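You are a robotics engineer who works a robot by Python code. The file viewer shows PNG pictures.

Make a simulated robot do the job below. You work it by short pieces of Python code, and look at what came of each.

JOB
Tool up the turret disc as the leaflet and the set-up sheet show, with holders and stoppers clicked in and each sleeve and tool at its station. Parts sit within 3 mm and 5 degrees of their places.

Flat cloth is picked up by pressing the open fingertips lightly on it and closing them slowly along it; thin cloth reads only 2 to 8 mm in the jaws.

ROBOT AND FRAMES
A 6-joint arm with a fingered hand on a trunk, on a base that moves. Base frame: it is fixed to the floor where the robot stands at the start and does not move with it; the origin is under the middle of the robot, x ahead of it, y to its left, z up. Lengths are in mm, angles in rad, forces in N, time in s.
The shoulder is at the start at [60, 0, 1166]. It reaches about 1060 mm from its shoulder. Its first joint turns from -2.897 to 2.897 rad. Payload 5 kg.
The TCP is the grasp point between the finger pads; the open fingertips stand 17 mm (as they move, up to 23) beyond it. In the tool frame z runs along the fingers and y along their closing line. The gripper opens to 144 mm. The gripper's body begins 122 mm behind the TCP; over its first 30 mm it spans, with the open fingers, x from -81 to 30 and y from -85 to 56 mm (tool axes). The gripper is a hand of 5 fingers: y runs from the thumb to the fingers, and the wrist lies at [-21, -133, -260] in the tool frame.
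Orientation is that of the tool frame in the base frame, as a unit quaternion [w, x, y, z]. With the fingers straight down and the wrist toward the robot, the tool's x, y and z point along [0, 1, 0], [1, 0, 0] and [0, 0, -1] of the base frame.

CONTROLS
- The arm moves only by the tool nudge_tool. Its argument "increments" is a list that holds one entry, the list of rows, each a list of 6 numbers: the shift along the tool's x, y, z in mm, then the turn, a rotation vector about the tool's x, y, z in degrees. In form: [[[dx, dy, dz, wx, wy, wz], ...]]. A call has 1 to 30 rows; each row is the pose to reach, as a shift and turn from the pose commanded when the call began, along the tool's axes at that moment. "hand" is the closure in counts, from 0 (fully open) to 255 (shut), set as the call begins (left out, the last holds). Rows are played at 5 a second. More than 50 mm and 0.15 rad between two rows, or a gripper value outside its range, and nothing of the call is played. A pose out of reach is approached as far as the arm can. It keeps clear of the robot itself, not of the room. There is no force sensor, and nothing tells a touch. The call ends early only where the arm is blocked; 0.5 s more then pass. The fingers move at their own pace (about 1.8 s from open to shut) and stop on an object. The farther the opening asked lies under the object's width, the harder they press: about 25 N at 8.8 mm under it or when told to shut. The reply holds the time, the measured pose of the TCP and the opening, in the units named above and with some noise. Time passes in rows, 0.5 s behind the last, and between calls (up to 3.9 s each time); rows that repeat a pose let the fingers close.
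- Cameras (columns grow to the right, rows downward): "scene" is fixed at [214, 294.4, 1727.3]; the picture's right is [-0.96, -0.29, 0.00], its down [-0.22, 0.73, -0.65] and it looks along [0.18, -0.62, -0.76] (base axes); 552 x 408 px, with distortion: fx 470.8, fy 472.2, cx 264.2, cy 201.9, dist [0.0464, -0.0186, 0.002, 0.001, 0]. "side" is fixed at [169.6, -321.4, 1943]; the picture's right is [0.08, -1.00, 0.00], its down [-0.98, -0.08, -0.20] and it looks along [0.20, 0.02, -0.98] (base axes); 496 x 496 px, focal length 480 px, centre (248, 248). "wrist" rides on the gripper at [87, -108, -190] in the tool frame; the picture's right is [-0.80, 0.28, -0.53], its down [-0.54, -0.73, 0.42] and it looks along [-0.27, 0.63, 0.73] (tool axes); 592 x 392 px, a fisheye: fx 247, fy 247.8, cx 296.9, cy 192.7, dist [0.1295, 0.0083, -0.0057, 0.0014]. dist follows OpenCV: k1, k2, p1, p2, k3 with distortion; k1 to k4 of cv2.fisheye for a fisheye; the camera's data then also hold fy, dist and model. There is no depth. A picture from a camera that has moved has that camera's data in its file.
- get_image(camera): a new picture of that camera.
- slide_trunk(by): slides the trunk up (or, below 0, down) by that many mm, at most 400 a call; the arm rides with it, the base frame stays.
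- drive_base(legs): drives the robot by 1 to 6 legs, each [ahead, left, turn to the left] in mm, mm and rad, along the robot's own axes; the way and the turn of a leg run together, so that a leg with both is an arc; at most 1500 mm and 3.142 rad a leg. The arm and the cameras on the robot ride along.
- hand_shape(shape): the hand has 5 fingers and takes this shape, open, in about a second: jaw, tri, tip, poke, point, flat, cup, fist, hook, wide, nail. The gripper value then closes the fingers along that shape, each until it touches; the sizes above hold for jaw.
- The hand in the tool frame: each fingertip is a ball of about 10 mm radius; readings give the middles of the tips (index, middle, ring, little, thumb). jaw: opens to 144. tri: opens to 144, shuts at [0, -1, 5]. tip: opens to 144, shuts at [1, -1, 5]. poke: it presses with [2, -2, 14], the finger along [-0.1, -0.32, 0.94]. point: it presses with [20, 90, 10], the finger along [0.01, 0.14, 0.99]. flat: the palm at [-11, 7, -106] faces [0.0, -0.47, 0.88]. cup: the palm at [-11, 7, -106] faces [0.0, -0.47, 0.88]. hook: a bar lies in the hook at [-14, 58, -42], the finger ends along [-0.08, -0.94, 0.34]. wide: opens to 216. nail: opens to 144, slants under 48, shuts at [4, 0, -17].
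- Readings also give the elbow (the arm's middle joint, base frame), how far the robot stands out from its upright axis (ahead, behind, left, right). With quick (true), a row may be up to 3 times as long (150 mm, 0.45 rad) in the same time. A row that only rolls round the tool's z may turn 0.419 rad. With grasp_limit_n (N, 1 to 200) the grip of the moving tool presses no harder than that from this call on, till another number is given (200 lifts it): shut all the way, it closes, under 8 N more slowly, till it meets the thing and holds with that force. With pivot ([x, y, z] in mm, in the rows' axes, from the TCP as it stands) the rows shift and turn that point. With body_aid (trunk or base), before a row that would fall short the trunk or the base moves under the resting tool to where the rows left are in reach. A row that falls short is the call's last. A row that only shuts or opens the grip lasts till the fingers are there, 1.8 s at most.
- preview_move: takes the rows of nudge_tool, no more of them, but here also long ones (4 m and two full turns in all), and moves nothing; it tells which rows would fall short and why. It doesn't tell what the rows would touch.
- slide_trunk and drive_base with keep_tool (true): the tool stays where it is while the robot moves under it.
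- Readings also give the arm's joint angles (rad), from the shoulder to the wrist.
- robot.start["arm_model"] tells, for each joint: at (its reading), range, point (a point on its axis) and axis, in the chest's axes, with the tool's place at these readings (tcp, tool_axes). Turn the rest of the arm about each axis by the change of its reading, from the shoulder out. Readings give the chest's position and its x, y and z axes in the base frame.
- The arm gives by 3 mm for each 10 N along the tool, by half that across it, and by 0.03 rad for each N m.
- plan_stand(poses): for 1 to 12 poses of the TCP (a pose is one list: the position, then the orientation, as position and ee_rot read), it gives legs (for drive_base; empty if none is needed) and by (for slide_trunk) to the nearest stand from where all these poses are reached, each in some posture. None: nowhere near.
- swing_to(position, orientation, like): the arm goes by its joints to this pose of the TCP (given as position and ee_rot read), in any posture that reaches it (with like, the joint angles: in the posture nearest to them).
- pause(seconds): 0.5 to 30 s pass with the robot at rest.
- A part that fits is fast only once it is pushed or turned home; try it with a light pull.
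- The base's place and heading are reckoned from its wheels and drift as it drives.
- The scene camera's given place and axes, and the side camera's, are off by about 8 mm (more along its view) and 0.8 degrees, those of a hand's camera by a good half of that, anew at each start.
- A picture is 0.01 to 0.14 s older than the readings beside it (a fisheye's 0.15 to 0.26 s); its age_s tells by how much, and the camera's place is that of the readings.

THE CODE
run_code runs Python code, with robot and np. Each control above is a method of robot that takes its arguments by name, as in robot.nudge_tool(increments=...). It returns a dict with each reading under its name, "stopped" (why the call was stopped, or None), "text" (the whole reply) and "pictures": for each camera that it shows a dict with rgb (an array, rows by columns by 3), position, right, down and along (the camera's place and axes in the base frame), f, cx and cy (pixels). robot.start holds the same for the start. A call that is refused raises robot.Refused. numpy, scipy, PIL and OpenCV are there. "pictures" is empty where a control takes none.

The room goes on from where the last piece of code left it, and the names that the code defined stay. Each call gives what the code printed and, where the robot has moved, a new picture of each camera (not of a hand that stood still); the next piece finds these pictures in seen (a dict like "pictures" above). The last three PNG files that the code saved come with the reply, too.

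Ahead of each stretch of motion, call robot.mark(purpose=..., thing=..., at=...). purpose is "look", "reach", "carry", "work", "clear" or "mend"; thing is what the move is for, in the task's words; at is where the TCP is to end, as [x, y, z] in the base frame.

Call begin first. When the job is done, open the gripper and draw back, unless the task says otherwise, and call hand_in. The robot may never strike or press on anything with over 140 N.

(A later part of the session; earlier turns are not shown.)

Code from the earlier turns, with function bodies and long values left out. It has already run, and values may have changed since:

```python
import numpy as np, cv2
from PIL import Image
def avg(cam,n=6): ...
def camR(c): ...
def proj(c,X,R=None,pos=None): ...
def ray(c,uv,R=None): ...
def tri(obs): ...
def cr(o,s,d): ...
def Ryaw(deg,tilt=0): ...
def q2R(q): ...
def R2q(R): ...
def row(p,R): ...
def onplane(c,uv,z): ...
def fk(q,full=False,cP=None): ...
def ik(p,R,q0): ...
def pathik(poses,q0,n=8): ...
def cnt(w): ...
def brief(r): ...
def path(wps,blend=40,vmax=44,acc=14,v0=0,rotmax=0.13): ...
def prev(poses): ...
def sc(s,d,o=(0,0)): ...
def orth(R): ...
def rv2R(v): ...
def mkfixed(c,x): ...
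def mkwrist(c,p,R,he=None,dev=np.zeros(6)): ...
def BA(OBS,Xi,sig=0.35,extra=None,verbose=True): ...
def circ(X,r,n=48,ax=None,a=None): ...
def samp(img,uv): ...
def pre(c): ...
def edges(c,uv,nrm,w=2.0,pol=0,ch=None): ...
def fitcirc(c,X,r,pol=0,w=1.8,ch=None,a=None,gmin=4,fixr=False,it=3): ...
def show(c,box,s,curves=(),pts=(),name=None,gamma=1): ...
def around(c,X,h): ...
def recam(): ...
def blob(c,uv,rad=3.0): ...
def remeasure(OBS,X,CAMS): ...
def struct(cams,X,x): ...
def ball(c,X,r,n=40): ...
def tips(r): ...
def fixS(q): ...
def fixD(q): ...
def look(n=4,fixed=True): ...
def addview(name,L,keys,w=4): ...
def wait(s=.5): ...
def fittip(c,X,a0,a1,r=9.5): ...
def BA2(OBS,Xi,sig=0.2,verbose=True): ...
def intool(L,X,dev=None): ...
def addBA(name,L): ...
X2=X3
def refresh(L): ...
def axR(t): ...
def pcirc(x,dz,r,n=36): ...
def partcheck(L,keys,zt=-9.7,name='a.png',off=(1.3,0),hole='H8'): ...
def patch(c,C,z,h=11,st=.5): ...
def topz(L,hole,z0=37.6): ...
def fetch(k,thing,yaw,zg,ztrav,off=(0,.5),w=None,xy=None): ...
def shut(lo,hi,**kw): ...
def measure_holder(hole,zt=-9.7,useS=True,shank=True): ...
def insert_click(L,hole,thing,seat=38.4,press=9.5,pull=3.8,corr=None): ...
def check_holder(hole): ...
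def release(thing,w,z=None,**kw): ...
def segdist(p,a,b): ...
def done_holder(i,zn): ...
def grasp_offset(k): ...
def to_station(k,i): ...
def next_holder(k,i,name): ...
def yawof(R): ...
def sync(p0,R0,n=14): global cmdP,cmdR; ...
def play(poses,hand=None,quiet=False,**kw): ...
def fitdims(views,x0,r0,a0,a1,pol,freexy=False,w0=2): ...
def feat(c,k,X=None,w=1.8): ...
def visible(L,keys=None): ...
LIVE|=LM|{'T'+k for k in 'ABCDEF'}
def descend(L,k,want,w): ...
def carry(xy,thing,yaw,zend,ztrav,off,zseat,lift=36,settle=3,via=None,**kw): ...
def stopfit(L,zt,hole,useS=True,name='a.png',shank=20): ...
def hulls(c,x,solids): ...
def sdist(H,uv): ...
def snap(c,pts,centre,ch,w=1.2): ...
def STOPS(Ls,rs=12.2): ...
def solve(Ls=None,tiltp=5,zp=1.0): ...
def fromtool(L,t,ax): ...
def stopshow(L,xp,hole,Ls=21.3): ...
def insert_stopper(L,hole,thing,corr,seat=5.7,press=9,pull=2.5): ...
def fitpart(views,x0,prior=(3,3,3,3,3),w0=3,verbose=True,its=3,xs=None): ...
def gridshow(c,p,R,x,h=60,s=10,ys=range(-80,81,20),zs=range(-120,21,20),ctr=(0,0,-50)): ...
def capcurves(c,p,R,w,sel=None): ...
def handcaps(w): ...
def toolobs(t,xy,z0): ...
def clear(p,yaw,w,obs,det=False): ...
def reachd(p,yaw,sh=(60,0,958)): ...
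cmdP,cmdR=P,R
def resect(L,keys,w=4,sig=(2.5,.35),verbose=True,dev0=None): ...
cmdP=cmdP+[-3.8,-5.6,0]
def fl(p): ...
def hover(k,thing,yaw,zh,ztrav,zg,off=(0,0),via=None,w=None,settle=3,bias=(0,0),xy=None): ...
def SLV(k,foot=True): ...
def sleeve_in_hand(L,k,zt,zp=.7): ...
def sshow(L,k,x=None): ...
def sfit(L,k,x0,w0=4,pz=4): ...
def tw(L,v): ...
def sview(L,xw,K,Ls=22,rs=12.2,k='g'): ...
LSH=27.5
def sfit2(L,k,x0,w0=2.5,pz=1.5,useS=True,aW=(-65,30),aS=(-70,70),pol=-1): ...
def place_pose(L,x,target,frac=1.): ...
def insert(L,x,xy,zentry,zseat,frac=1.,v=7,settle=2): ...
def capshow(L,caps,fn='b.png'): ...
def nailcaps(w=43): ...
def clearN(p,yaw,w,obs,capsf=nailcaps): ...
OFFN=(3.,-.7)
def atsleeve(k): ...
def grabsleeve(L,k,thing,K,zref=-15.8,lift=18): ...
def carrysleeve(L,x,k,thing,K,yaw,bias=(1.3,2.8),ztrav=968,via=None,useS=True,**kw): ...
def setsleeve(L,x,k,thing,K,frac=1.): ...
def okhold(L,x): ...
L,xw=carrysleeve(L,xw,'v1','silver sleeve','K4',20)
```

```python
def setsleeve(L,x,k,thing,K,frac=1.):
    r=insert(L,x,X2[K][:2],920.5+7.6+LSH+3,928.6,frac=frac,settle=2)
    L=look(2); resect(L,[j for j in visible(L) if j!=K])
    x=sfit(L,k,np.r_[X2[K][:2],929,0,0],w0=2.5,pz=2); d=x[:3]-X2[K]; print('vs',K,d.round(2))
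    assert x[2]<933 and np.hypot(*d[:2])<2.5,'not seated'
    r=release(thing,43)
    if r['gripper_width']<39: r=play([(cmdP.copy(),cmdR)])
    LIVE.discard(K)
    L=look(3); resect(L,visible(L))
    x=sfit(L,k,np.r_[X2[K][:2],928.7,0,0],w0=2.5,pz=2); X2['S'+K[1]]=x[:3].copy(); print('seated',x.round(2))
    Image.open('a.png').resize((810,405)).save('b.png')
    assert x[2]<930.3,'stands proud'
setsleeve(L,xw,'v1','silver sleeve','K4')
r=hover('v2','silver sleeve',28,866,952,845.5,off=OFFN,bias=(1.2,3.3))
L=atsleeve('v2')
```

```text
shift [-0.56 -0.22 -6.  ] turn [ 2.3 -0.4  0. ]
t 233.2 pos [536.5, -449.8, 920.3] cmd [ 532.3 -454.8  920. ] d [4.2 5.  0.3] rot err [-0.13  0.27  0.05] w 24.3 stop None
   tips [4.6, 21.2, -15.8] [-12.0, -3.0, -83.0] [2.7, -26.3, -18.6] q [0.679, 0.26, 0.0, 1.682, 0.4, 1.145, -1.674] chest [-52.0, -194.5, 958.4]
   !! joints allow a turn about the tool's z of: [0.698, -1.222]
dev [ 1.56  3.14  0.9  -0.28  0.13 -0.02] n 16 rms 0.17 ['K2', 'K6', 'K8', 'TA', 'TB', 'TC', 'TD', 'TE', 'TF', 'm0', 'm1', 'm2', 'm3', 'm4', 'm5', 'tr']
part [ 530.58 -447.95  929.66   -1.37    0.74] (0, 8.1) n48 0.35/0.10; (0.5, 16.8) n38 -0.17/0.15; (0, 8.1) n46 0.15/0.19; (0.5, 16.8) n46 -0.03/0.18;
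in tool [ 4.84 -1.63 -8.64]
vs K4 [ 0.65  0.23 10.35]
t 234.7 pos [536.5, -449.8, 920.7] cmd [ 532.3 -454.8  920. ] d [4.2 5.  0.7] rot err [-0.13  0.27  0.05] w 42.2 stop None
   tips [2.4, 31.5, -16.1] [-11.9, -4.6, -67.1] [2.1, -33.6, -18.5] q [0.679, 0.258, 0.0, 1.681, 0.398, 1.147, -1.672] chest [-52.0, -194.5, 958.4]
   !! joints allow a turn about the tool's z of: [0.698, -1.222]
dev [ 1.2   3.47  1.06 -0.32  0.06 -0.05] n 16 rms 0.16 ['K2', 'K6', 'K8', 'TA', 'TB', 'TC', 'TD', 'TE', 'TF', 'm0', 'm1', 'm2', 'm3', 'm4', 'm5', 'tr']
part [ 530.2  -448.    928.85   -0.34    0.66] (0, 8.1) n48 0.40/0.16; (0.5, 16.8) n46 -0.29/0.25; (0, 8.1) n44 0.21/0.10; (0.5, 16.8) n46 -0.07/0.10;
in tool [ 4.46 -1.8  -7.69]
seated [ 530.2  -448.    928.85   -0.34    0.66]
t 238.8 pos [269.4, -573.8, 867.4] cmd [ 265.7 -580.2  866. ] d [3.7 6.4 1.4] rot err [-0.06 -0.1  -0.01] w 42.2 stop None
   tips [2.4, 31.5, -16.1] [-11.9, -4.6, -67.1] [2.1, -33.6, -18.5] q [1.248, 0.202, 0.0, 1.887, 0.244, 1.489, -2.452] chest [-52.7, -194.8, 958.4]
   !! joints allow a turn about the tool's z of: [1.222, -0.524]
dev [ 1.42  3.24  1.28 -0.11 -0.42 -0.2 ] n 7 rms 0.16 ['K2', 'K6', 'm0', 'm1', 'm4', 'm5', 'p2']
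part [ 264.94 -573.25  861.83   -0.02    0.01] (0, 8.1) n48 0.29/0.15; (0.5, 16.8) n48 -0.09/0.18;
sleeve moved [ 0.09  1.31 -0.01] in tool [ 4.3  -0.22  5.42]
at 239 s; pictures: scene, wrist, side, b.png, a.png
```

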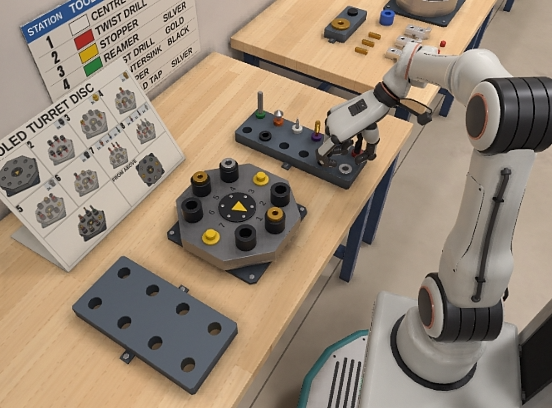

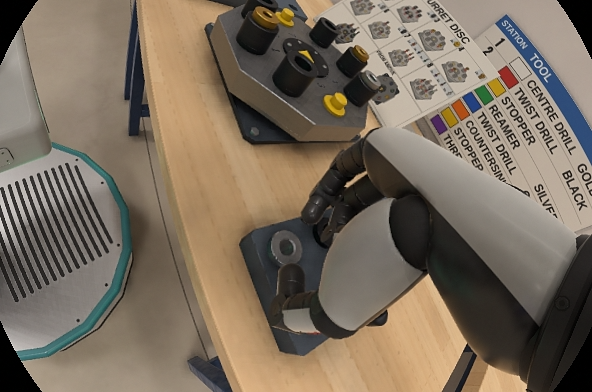

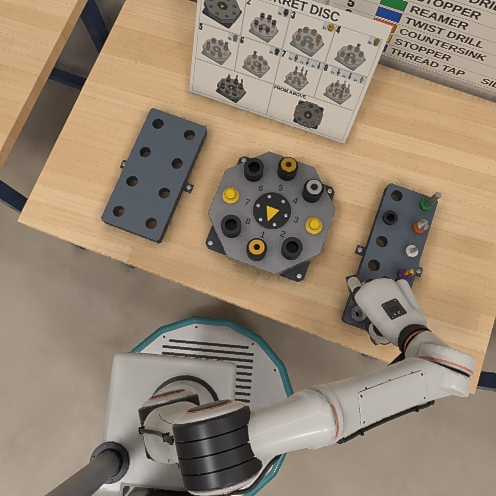

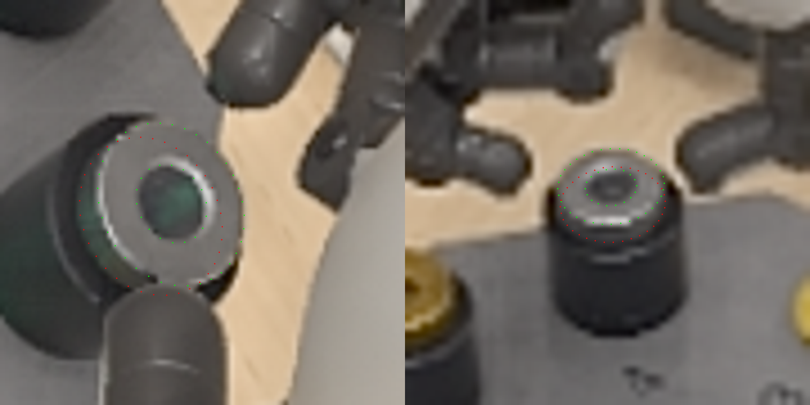

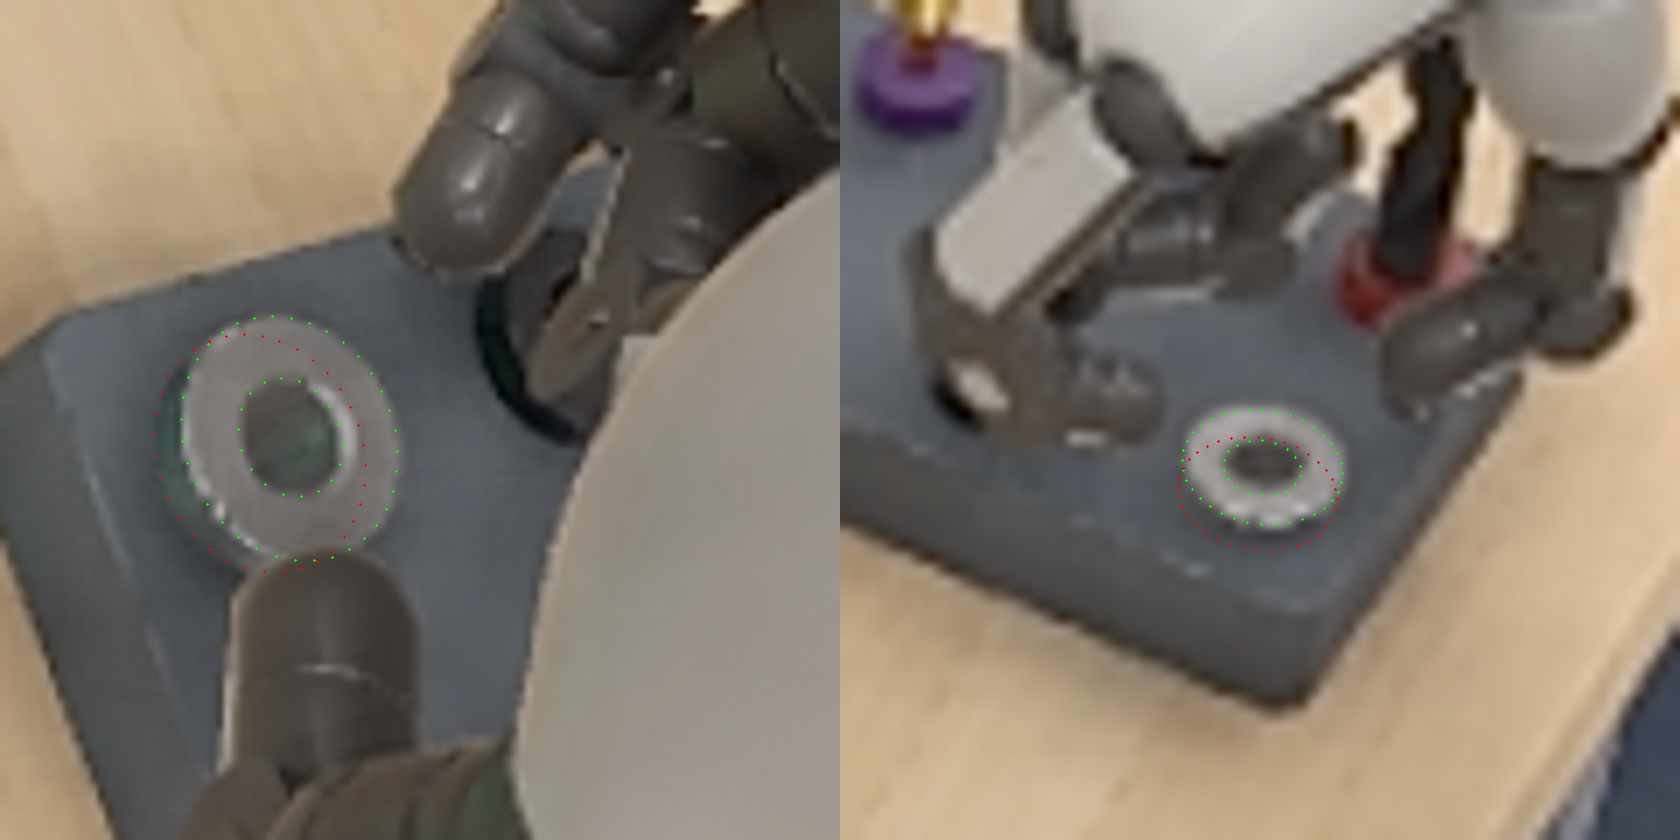

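```python
L,xw=grabsleeve(L,'v2','silver sleeve','K8',zref=-14.8)
okhold(L,xw)
L,xw=carrysleeve(L,xw,'v2','silver sleeve','K8',33)
```

```text
move [ -0.18   1.37 -20.21]
t 239.9 pos [269.5, -573.0, 847.9] cmd [ 265.5 -578.8  845.8] d [4.  5.8 2.1] rot err [ 0.04 -0.16 -0.1 ] w 42.7 stop None
   tips [2.7, 31.0, -17.2] [-11.9, -4.6, -67.1] [2.1, -33.6, -18.5] q [1.248, 0.223, 0.0, 1.911, 0.272, 1.443, -2.464] chest [-52.7, -194.8, 958.5]
   !! joints allow a turn about the tool's z of: [1.222, -0.524]
t 242.0 pos [269.3, -573.5, 848.3] cmd [ 265.5 -578.8  845.8] d [3.8 5.3 2.5] rot err [-0.06 -0.1  -0.01] w 26.3 stop None
   tips [3.6, 20.6, -17.2] [-12.3, -4.9, -81.1] [3.4, -26.7, -17.6] q [1.246, 0.223, 0.0, 1.911, 0.271, 1.442, -2.463] chest [-52.9, -194.1, 957.2]
   !! joints allow a turn about the tool's z of: [1.222, -0.524]
t 243.5 pos [268.3, -573.0, 863.9] cmd [ 265.5 -578.8  863.8] d [2.8 5.8 0.1] rot err [-0.06 -0.1  -0.01] w 24.2 stop None
   tips [3.9, 19.6, -16.8] [-12.3, -3.8, -84.6] [2.9, -26.2, -17.2] q [1.25, 0.201, 0.0, 1.897, 0.25, 1.48, -2.456] chest [-52.8, -194.1, 957.2]
   !! joints allow a turn about the tool's z of: [1.222, -0.524]
dev [ 1.57  3.84 -0.67 -0.03 -0.28 -0.18] n 7 rms 0.20 ['K2', 'K6', 'm0', 'm1', 'm4', 'm5', 'p2']
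part [ 262.48 -572.55  872.54   -4.35   -3.71] (0, 8.1) n48 0.28/0.25; (0.5, 16.8) n40 -0.03/0.18; (0, 8.1) n48 0.17/0.17; (0.5, 16.8) n40 0.12/0.29;
in tool [ 4.25 -2.9  -9.44]
lifted [-2.47  0.69 10.7 ]
t 248.0 pos [439.0, -268.7, 954.4] cmd [ 433.2 -275.7  956. ] d [ 5.8  7.  -1.6] rot err [-0.2   0.11 -0.07] w 23.9 stop None
   tips [3.9, 20.4, -15.9] [-12.3, -3.8, -84.6] [2.7, -25.4, -16.8] q [0.461, -0.199, 0.0, 2.103, 0.353, 1.155, -1.66] chest [-51.2, -193.3, 957.9]
   !! joints allow a turn about the tool's z of: [0.698, -1.222]
dev [ 3.65  5.55 -1.3  -0.1  -0.28 -0.09] n 8 rms 0.12 ['TA', 'TB', 'TC', 'TD', 'TE', 'TF', 'p8', 'tr']
part [ 432.32 -268.2   964.04   -2.68   -1.93] (0, 8.1) n48 0.43/0.29; (0.5, 16.8) n39 -0.02/0.30; (-35.1, 12.5) n13 -0.04/0.07; (0, 8.1) n48 0.09/0.11; (0.5, 16.8) n42 -0.05/0.30; (-35.1, 12.5) n19 0.02/0.07;
in tool [ 4.04 -2.7  -9.37]
to K8 [ -2.58  -2.71 -44.64]
at 248 s; pictures: scene, wrist, side, a.png, b.png
```

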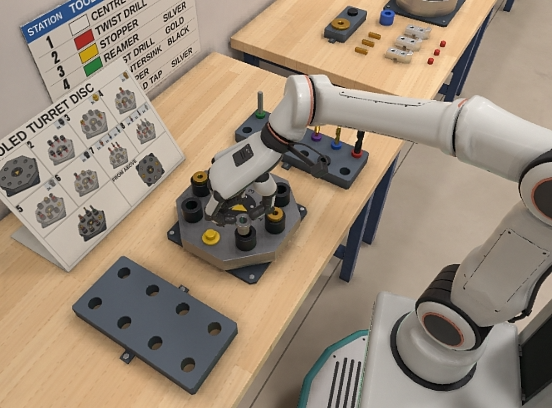

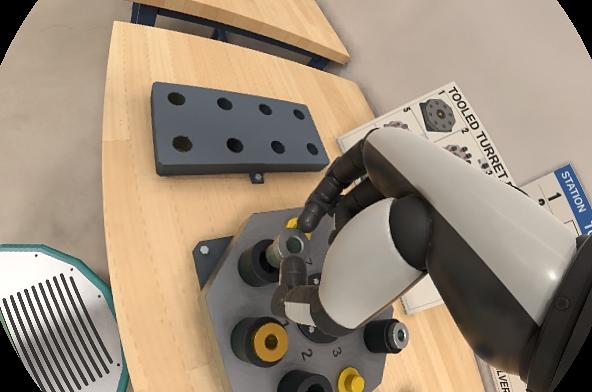

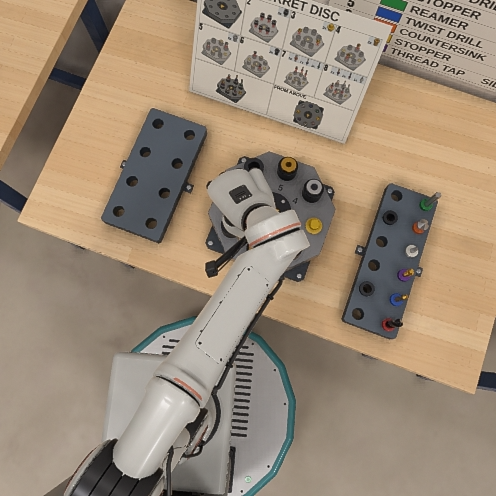

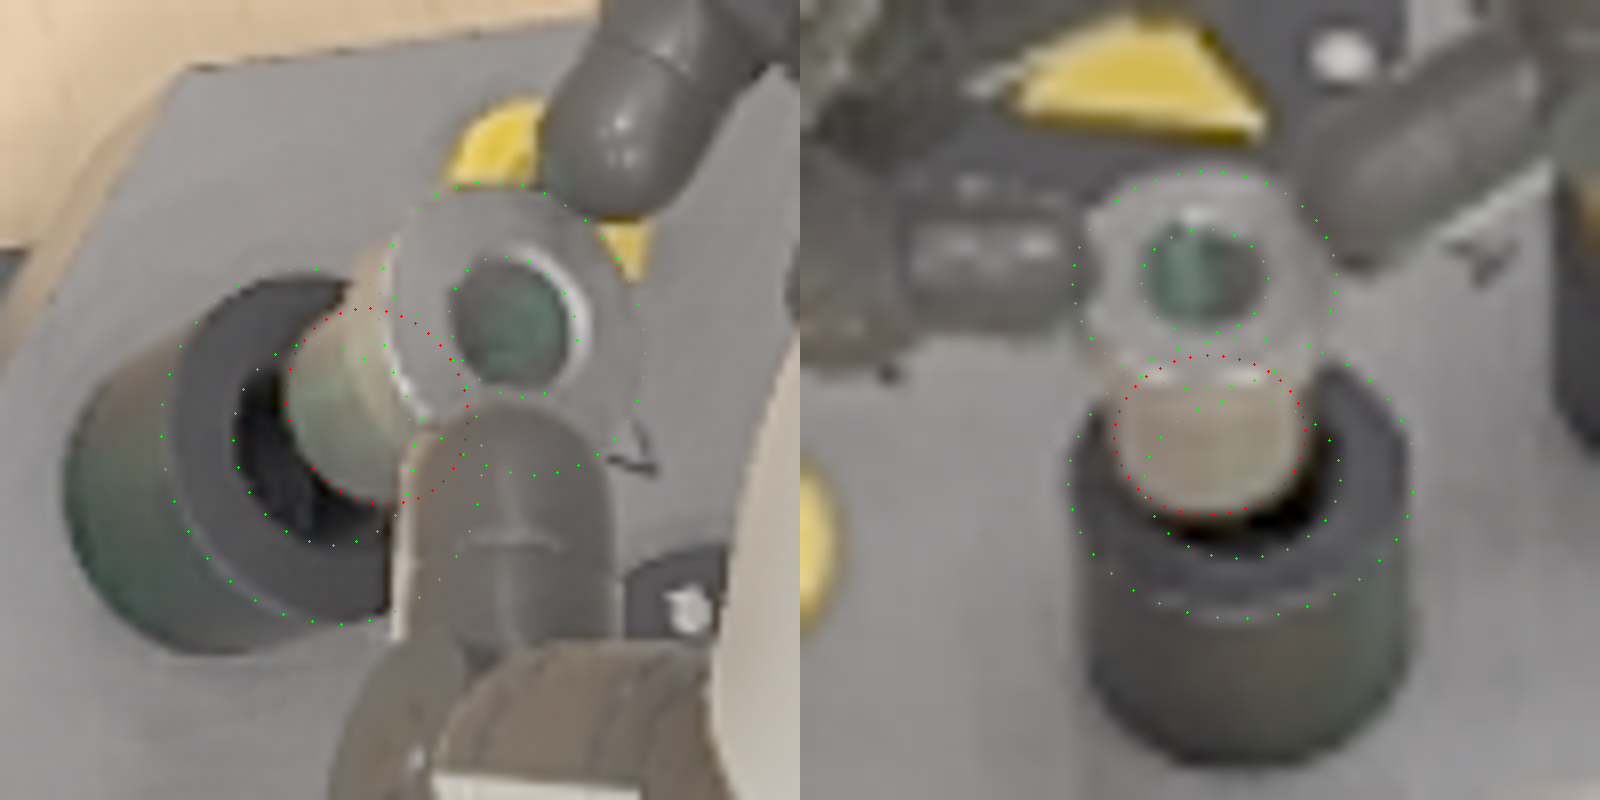

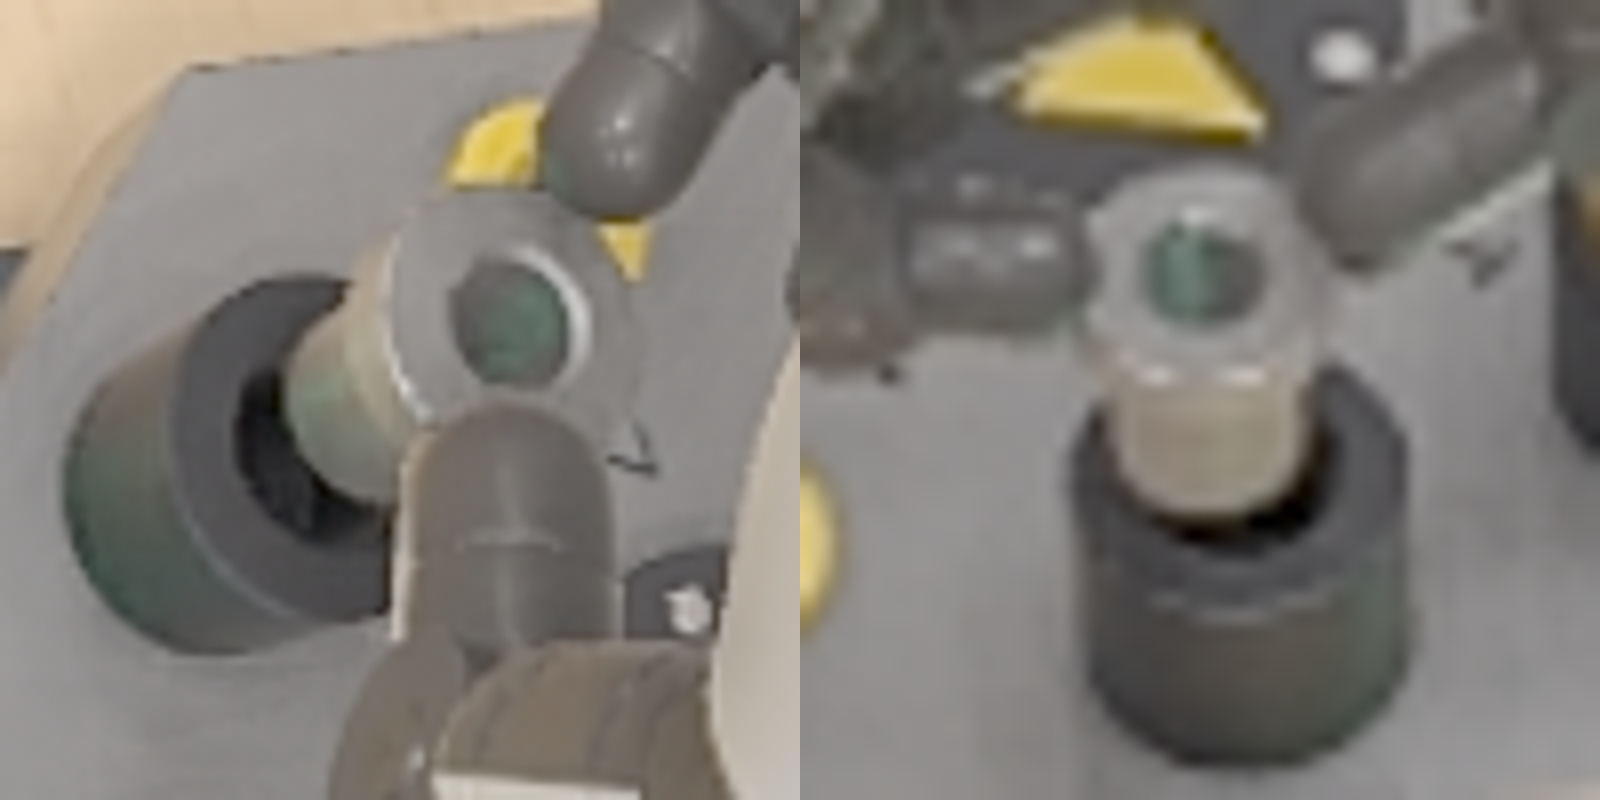

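```python
def resid(L): return (np.array(L['rd']['position'])-L['p'])[:2]-np.array([4.,5.4])
_insert=insert
def insert(L,x,xy,*a,**k):
    e=.5*resid(L); print('hyst',e.round(2)); return _insert(L,x,np.array(xy)+e,*a,**k)
setsleeve(L,xw,'v2','silver sleeve','K8')
r=hover('b1','black sleeve',17,866,950,845.5,off=OFFN,bias=(1.5,3.3))
L=atsleeve('b1')
```

```text
hyst [0.91 0.8 ]
shift [-1.99 -1.47 -5.67] turn [ 2.7  1.9 -0. ]
t 250.7 pos [436.4, -269.9, 920.1] cmd [ 431.2 -277.2  920.3] d [ 5.2  7.3 -0.2] rot err [-0.05  0.03  0.03] w 23.8 stop None
   tips [3.9, 20.4, -15.9] [-12.3, -3.8, -84.6] [2.7, -27.2, -16.5] q [0.49, -0.134, 0.0, 2.133, 0.408, 1.147, -1.723] chest [-51.1, -193.0, 957.9]
   !! joints allow a turn about the tool's z of: [0.698, -1.222]
dev [ 2.16  3.95 -0.18 -0.1  -0.25 -0.1 ] n 8 rms 0.16 ['TA', 'TB', 'TC', 'TD', 'TE', 'TF', 'p8', 'tr']
part [ 429.88 -271.64  929.14    0.68    1.72] (0, 8.1) n48 0.42/0.18; (0.5, 16.8) n37 -0.18/0.19; (0, 8.1) n48 0.15/0.06; (0.5, 16.8) n42 0.06/0.18;
in tool [ 3.69 -2.06 -8.8 ]
vs K8 [ 0.14 -0.73  9.74]
t 252.4 pos [436.1, -270.5, 919.2] cmd [ 431.2 -277.2  920.3] d [ 4.9  6.7 -1.1] rot err [-0.1  -0.07  0.03] w 42.5 stop None
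   tips [3.6, 32.4, -15.4] [-12.1, -4.7, -67.7] [2.1, -33.0, -16.9] q [0.492, -0.134, 0.0, 2.133, 0.408, 1.147, -1.726] chest [-51.2, -193.3, 957.9]
   !! joints allow a turn about the tool's z of: [0.698, -1.222]
dev [ 2.08  2.76 -0.72 -0.2  -0.29 -0.06] n 8 rms 0.15 ['TA', 'TB', 'TC', 'TD', 'TE', 'TF', 'p8', 'tr']
part [ 429.61 -271.24  929.12    0.82    1.36] (0, 8.1) n48 0.33/0.13; (0.5, 16.8) n45 -0.20/0.18; (0, 8.1) n48 0.12/0.08; (0.5, 16.8) n44 0.02/0.15;
in tool [ 5.13 -1.36 -9.25]
seated [ 429.61 -271.24  929.12    0.82    1.36]
t 257.0 pos [498.6, -637.3, 866.1] cmd [ 495.6 -645.1  866. ] d [3.  7.8 0.1] rot err [-0.12  0.23  0.09] w 42.5 stop None
   tips [3.6, 32.4, -15.4] [-12.1, -4.7, -67.7] [2.1, -33.0, -16.9] q [0.934, 0.576, 0.0, 1.353, 0.339, 1.274, -1.88] chest [-51.9, -197.2, 958.0]
   !! joints allow a turn about the tool's z of: [0.873, -0.873]
dev [ 0.78  4.62 -0.81 -0.38  0.18 -0.22] n 5 rms 0.09 ['m0', 'm1', 'm2', 'm3', 'm4']
part [ 495.25 -638.55  861.62   -0.03   -0.02] (0, 9.9) n47 0.40/0.39; (0.5, 16.8) n43 -0.15/0.20;
sleeve moved [-0.27  0.56  0.01] in tool [ 2.16 -0.48  3.56]
at 257 s; pictures: scene, wrist, side, b.png, a.png
```

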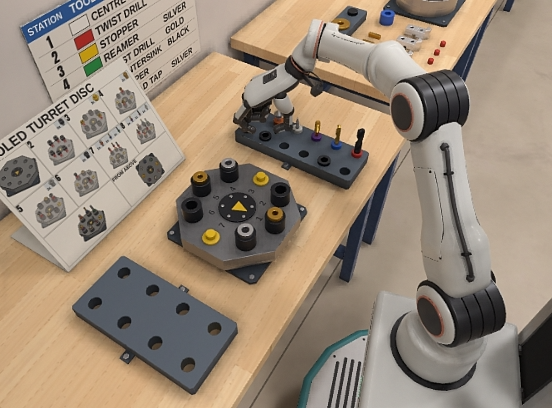

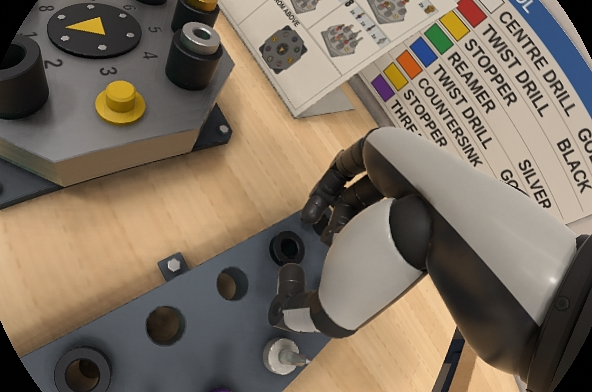

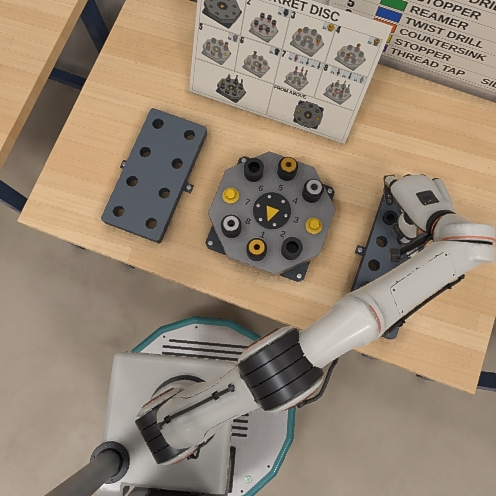

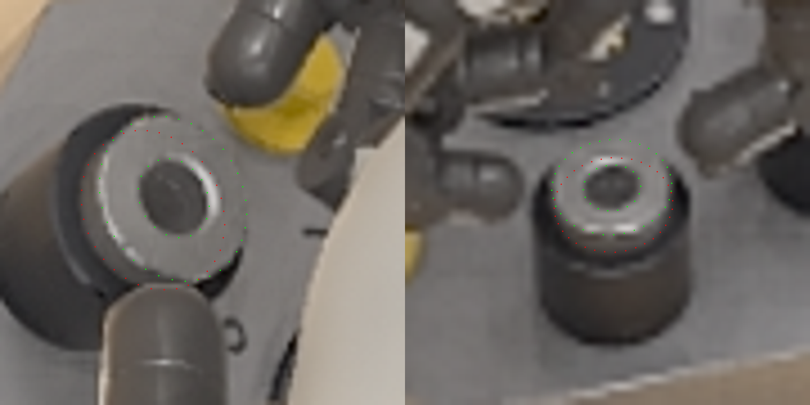

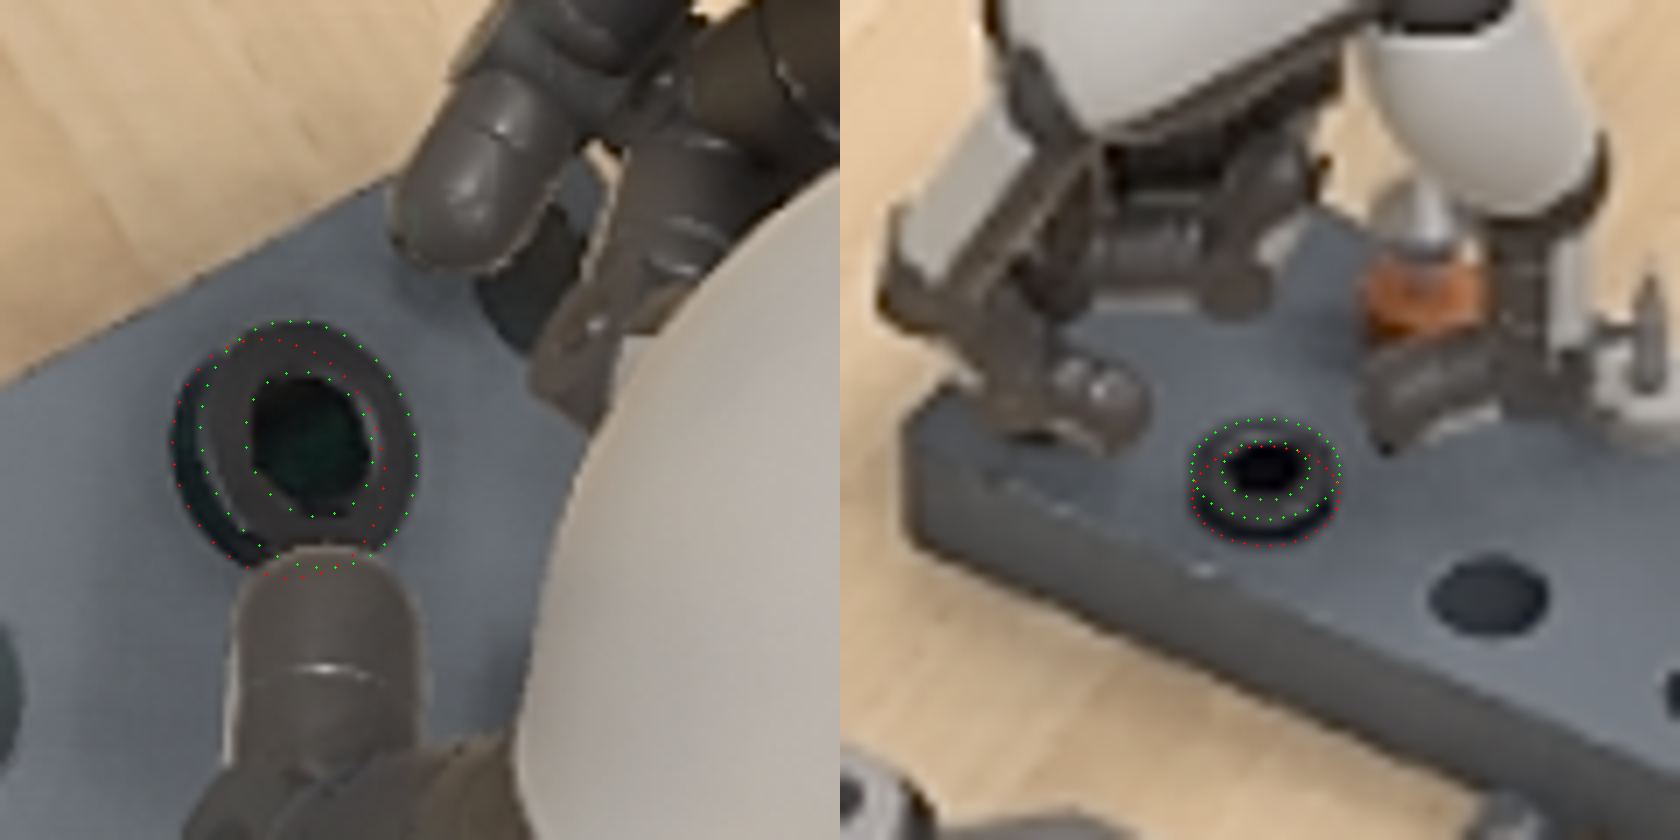

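```python
L,xw=grabsleeve(L,'b1','black sleeve','K6',zref=-15.0)
okhold(L,xw)
L,xw=carrysleeve(L,xw,'b1','black sleeve','K6',17,bias=(2.2,3.5),pol=0)
```

```text
move [  0.46  -0.74 -18.57]
t 258.2 pos [500.1, -639.7, 847.4] cmd [ 496.  -645.8  847.4] d [ 4.1  6.1 -0. ] rot err [-0.05  0.32  0.09] w 42.7 stop None
   tips [3.6, 32.4, -15.4] [-12.1, -4.7, -67.7] [2.1, -33.0, -16.9] q [0.934, 0.597, 0.0, 1.361, 0.358, 1.246, -1.892] chest [-51.9, -197.2, 958.0]
   !! joints allow a turn about the tool's z of: [0.873, -0.873]
t 260.1 pos [500.3, -640.6, 850.4] cmd [ 496.  -645.8  847.4] d [4.3 5.2 3. ] rot err [-0.14  0.39  0.09] w 26.0 stop None
   tips [4.3, 20.5, -17.1] [-11.6, -5.5, -80.5] [3.2, -27.2, -18.7] q [0.934, 0.597, 0.0, 1.36, 0.354, 1.248, -1.89] chest [-52.1, -197.2, 958.0]
   !! joints allow a turn about the tool's z of: [0.873, -0.873]
t 261.6 pos [499.6, -640.3, 864.9] cmd [ 496.  -645.8  865.4] d [ 3.6  5.5 -0.5] rot err [-0.14  0.39  0.09] w 24.0 stop None
   tips [4.0, 20.3, -16.5] [-11.6, -2.2, -83.2] [2.2, -27.2, -17.1] q [0.935, 0.583, 0.0, 1.339, 0.332, 1.281, -1.878] chest [-52.0, -197.3, 958.0]
   !! joints allow a turn about the tool's z of: [0.873, -0.873]
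dev [ 1.1   3.73  0.4  -0.32  0.16 -0.2 ] n 5 rms 0.09 ['m0', 'm1', 'm2', 'm3', 'm4']
part [ 494.19 -638.21  875.06   -0.56    0.03] (0, 9.9) n47 0.29/0.19; (0.5, 16.8) n40 -0.23/0.39; (0, 9.9) n48 0.41/0.26; (0.5, 16.8) n41 -0.19/0.45;
in tool [ 4.51 -1.71 -9.24]
lifted [-1.05  0.34 13.44]
t 266.0 pos [572.8, -308.3, 955.6] cmd [ 569.3 -316.8  956. ] d [ 3.5  8.5 -0.4] rot err [ 0.    0.   -0.17] w 22.6 stop None
   tips [2.8, 20.6, -16.1] [-11.6, -2.2, -83.2] [2.9, -25.8, -18.6] q [0.374, 0.101, 0.0, 1.782, 0.298, 0.937, -1.21] chest [-51.0, -193.4, 959.5]
   !! joints allow a turn about the tool's z of: [2.967, -1.396]
dev [ 1.98  5.32 -0.27 -0.06 -0.04 -0.16] n 13 rms 0.13 ['TA', 'TB', 'TC', 'TD', 'TE', 'TF', 'm0', 'm1', 'm2', 'm4', 'm5', 'p8', 'tr']
part [ 568.66 -306.45  964.87   -0.23    6.08] (0, 9.9) n48 0.53/0.43; (0.5, 16.8) n38 -0.07/0.22; (-35.1, 12.5) n10 0.43/0.27; (0, 9.9) n46 0.40/0.09; (0.5, 16.8) n41 0.11/0.17; (-35.1, 12.5) n17 -0.12/0.12;
in tool [ 5.51 -1.01 -9.15]
to K6 [ -0.16  -3.01 -45.59]
at 266 s; pictures: scene, wrist, side, a.png, b.png
```

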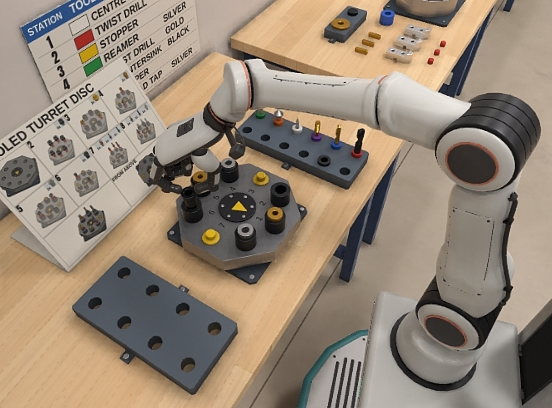

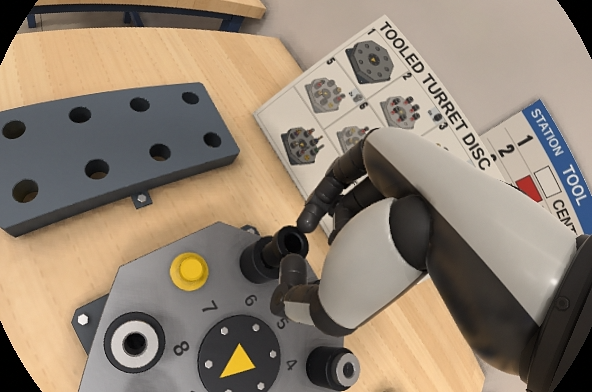

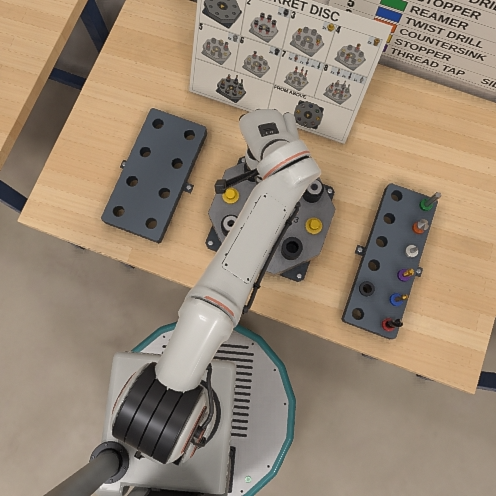

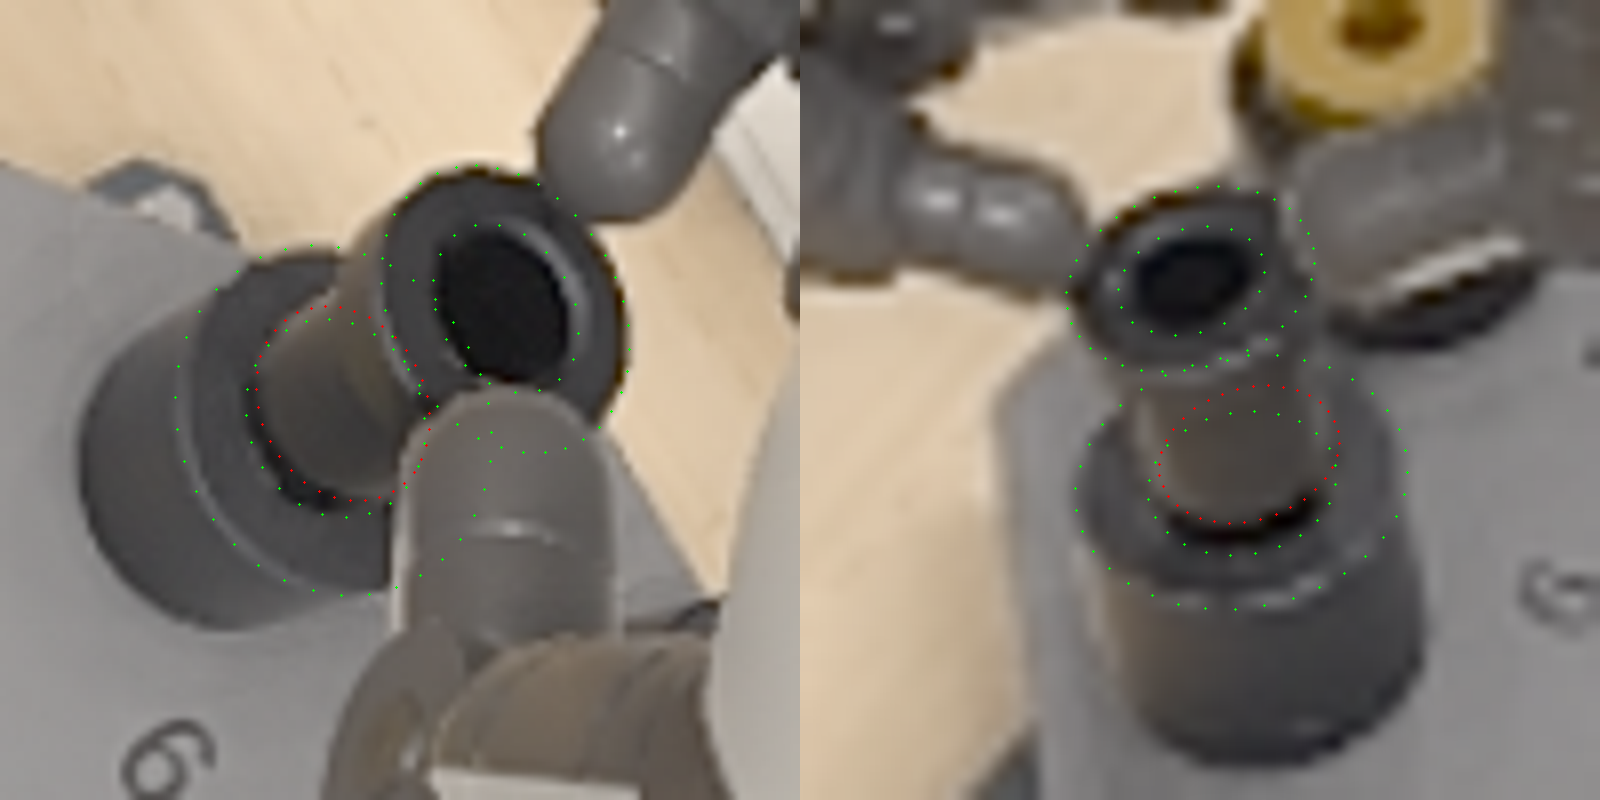

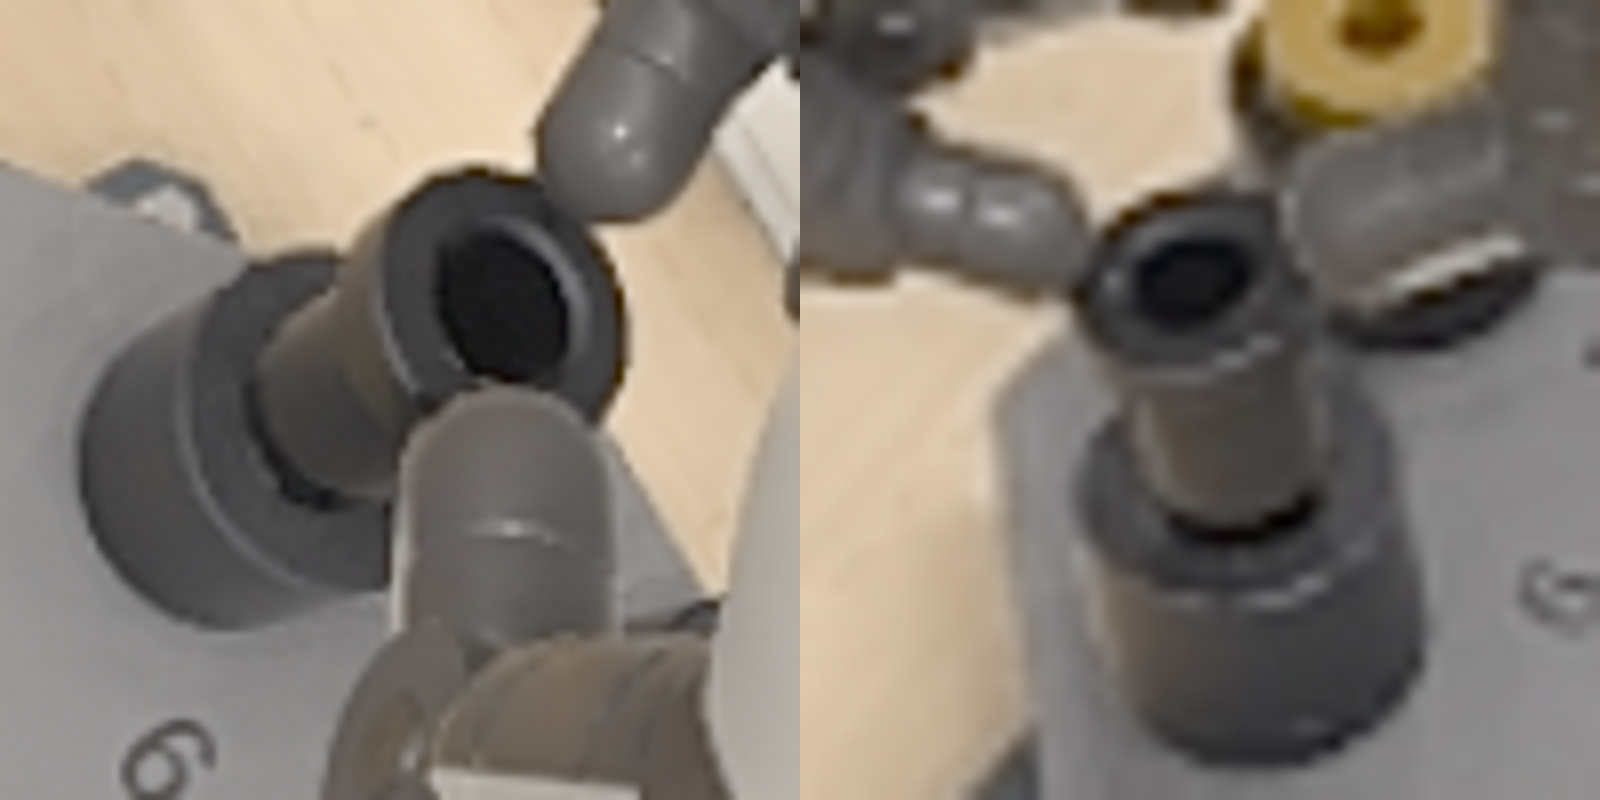

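```python
x=sfit2(L,'b1',np.r_[xw[:3],0,1.5],w0=1.5,aW=(-50,30),aS=(-45,60),pol=-1); print((X2['K6']-x[:3]).round(2),'bottom',(pcirc(x,-35.1,0,2)[0]-X2['K6']).round(2)); sview(L,x,'K6',LSH,12.5,'b')
```

```text
part [ 568.76 -306.47  964.84    0.22    5.17] (0, 9.9) n48 0.65/0.47; (0.5, 16.8) n37 -0.06/0.18; (-35.1, 12.5) n11 0.23/0.11; (0, 9.9) n46 0.40/0.10; (0.5, 16.8) n41 0.12/0.19; (-35.1, 12.5) n13 0.10/0.16;
in tool [ 5.47 -0.92 -9.11]
[ -0.26  -2.99 -45.56] bottom [-2.9   3.12 10.6 ]
at 266 s; pictures: a.png, b.png
```

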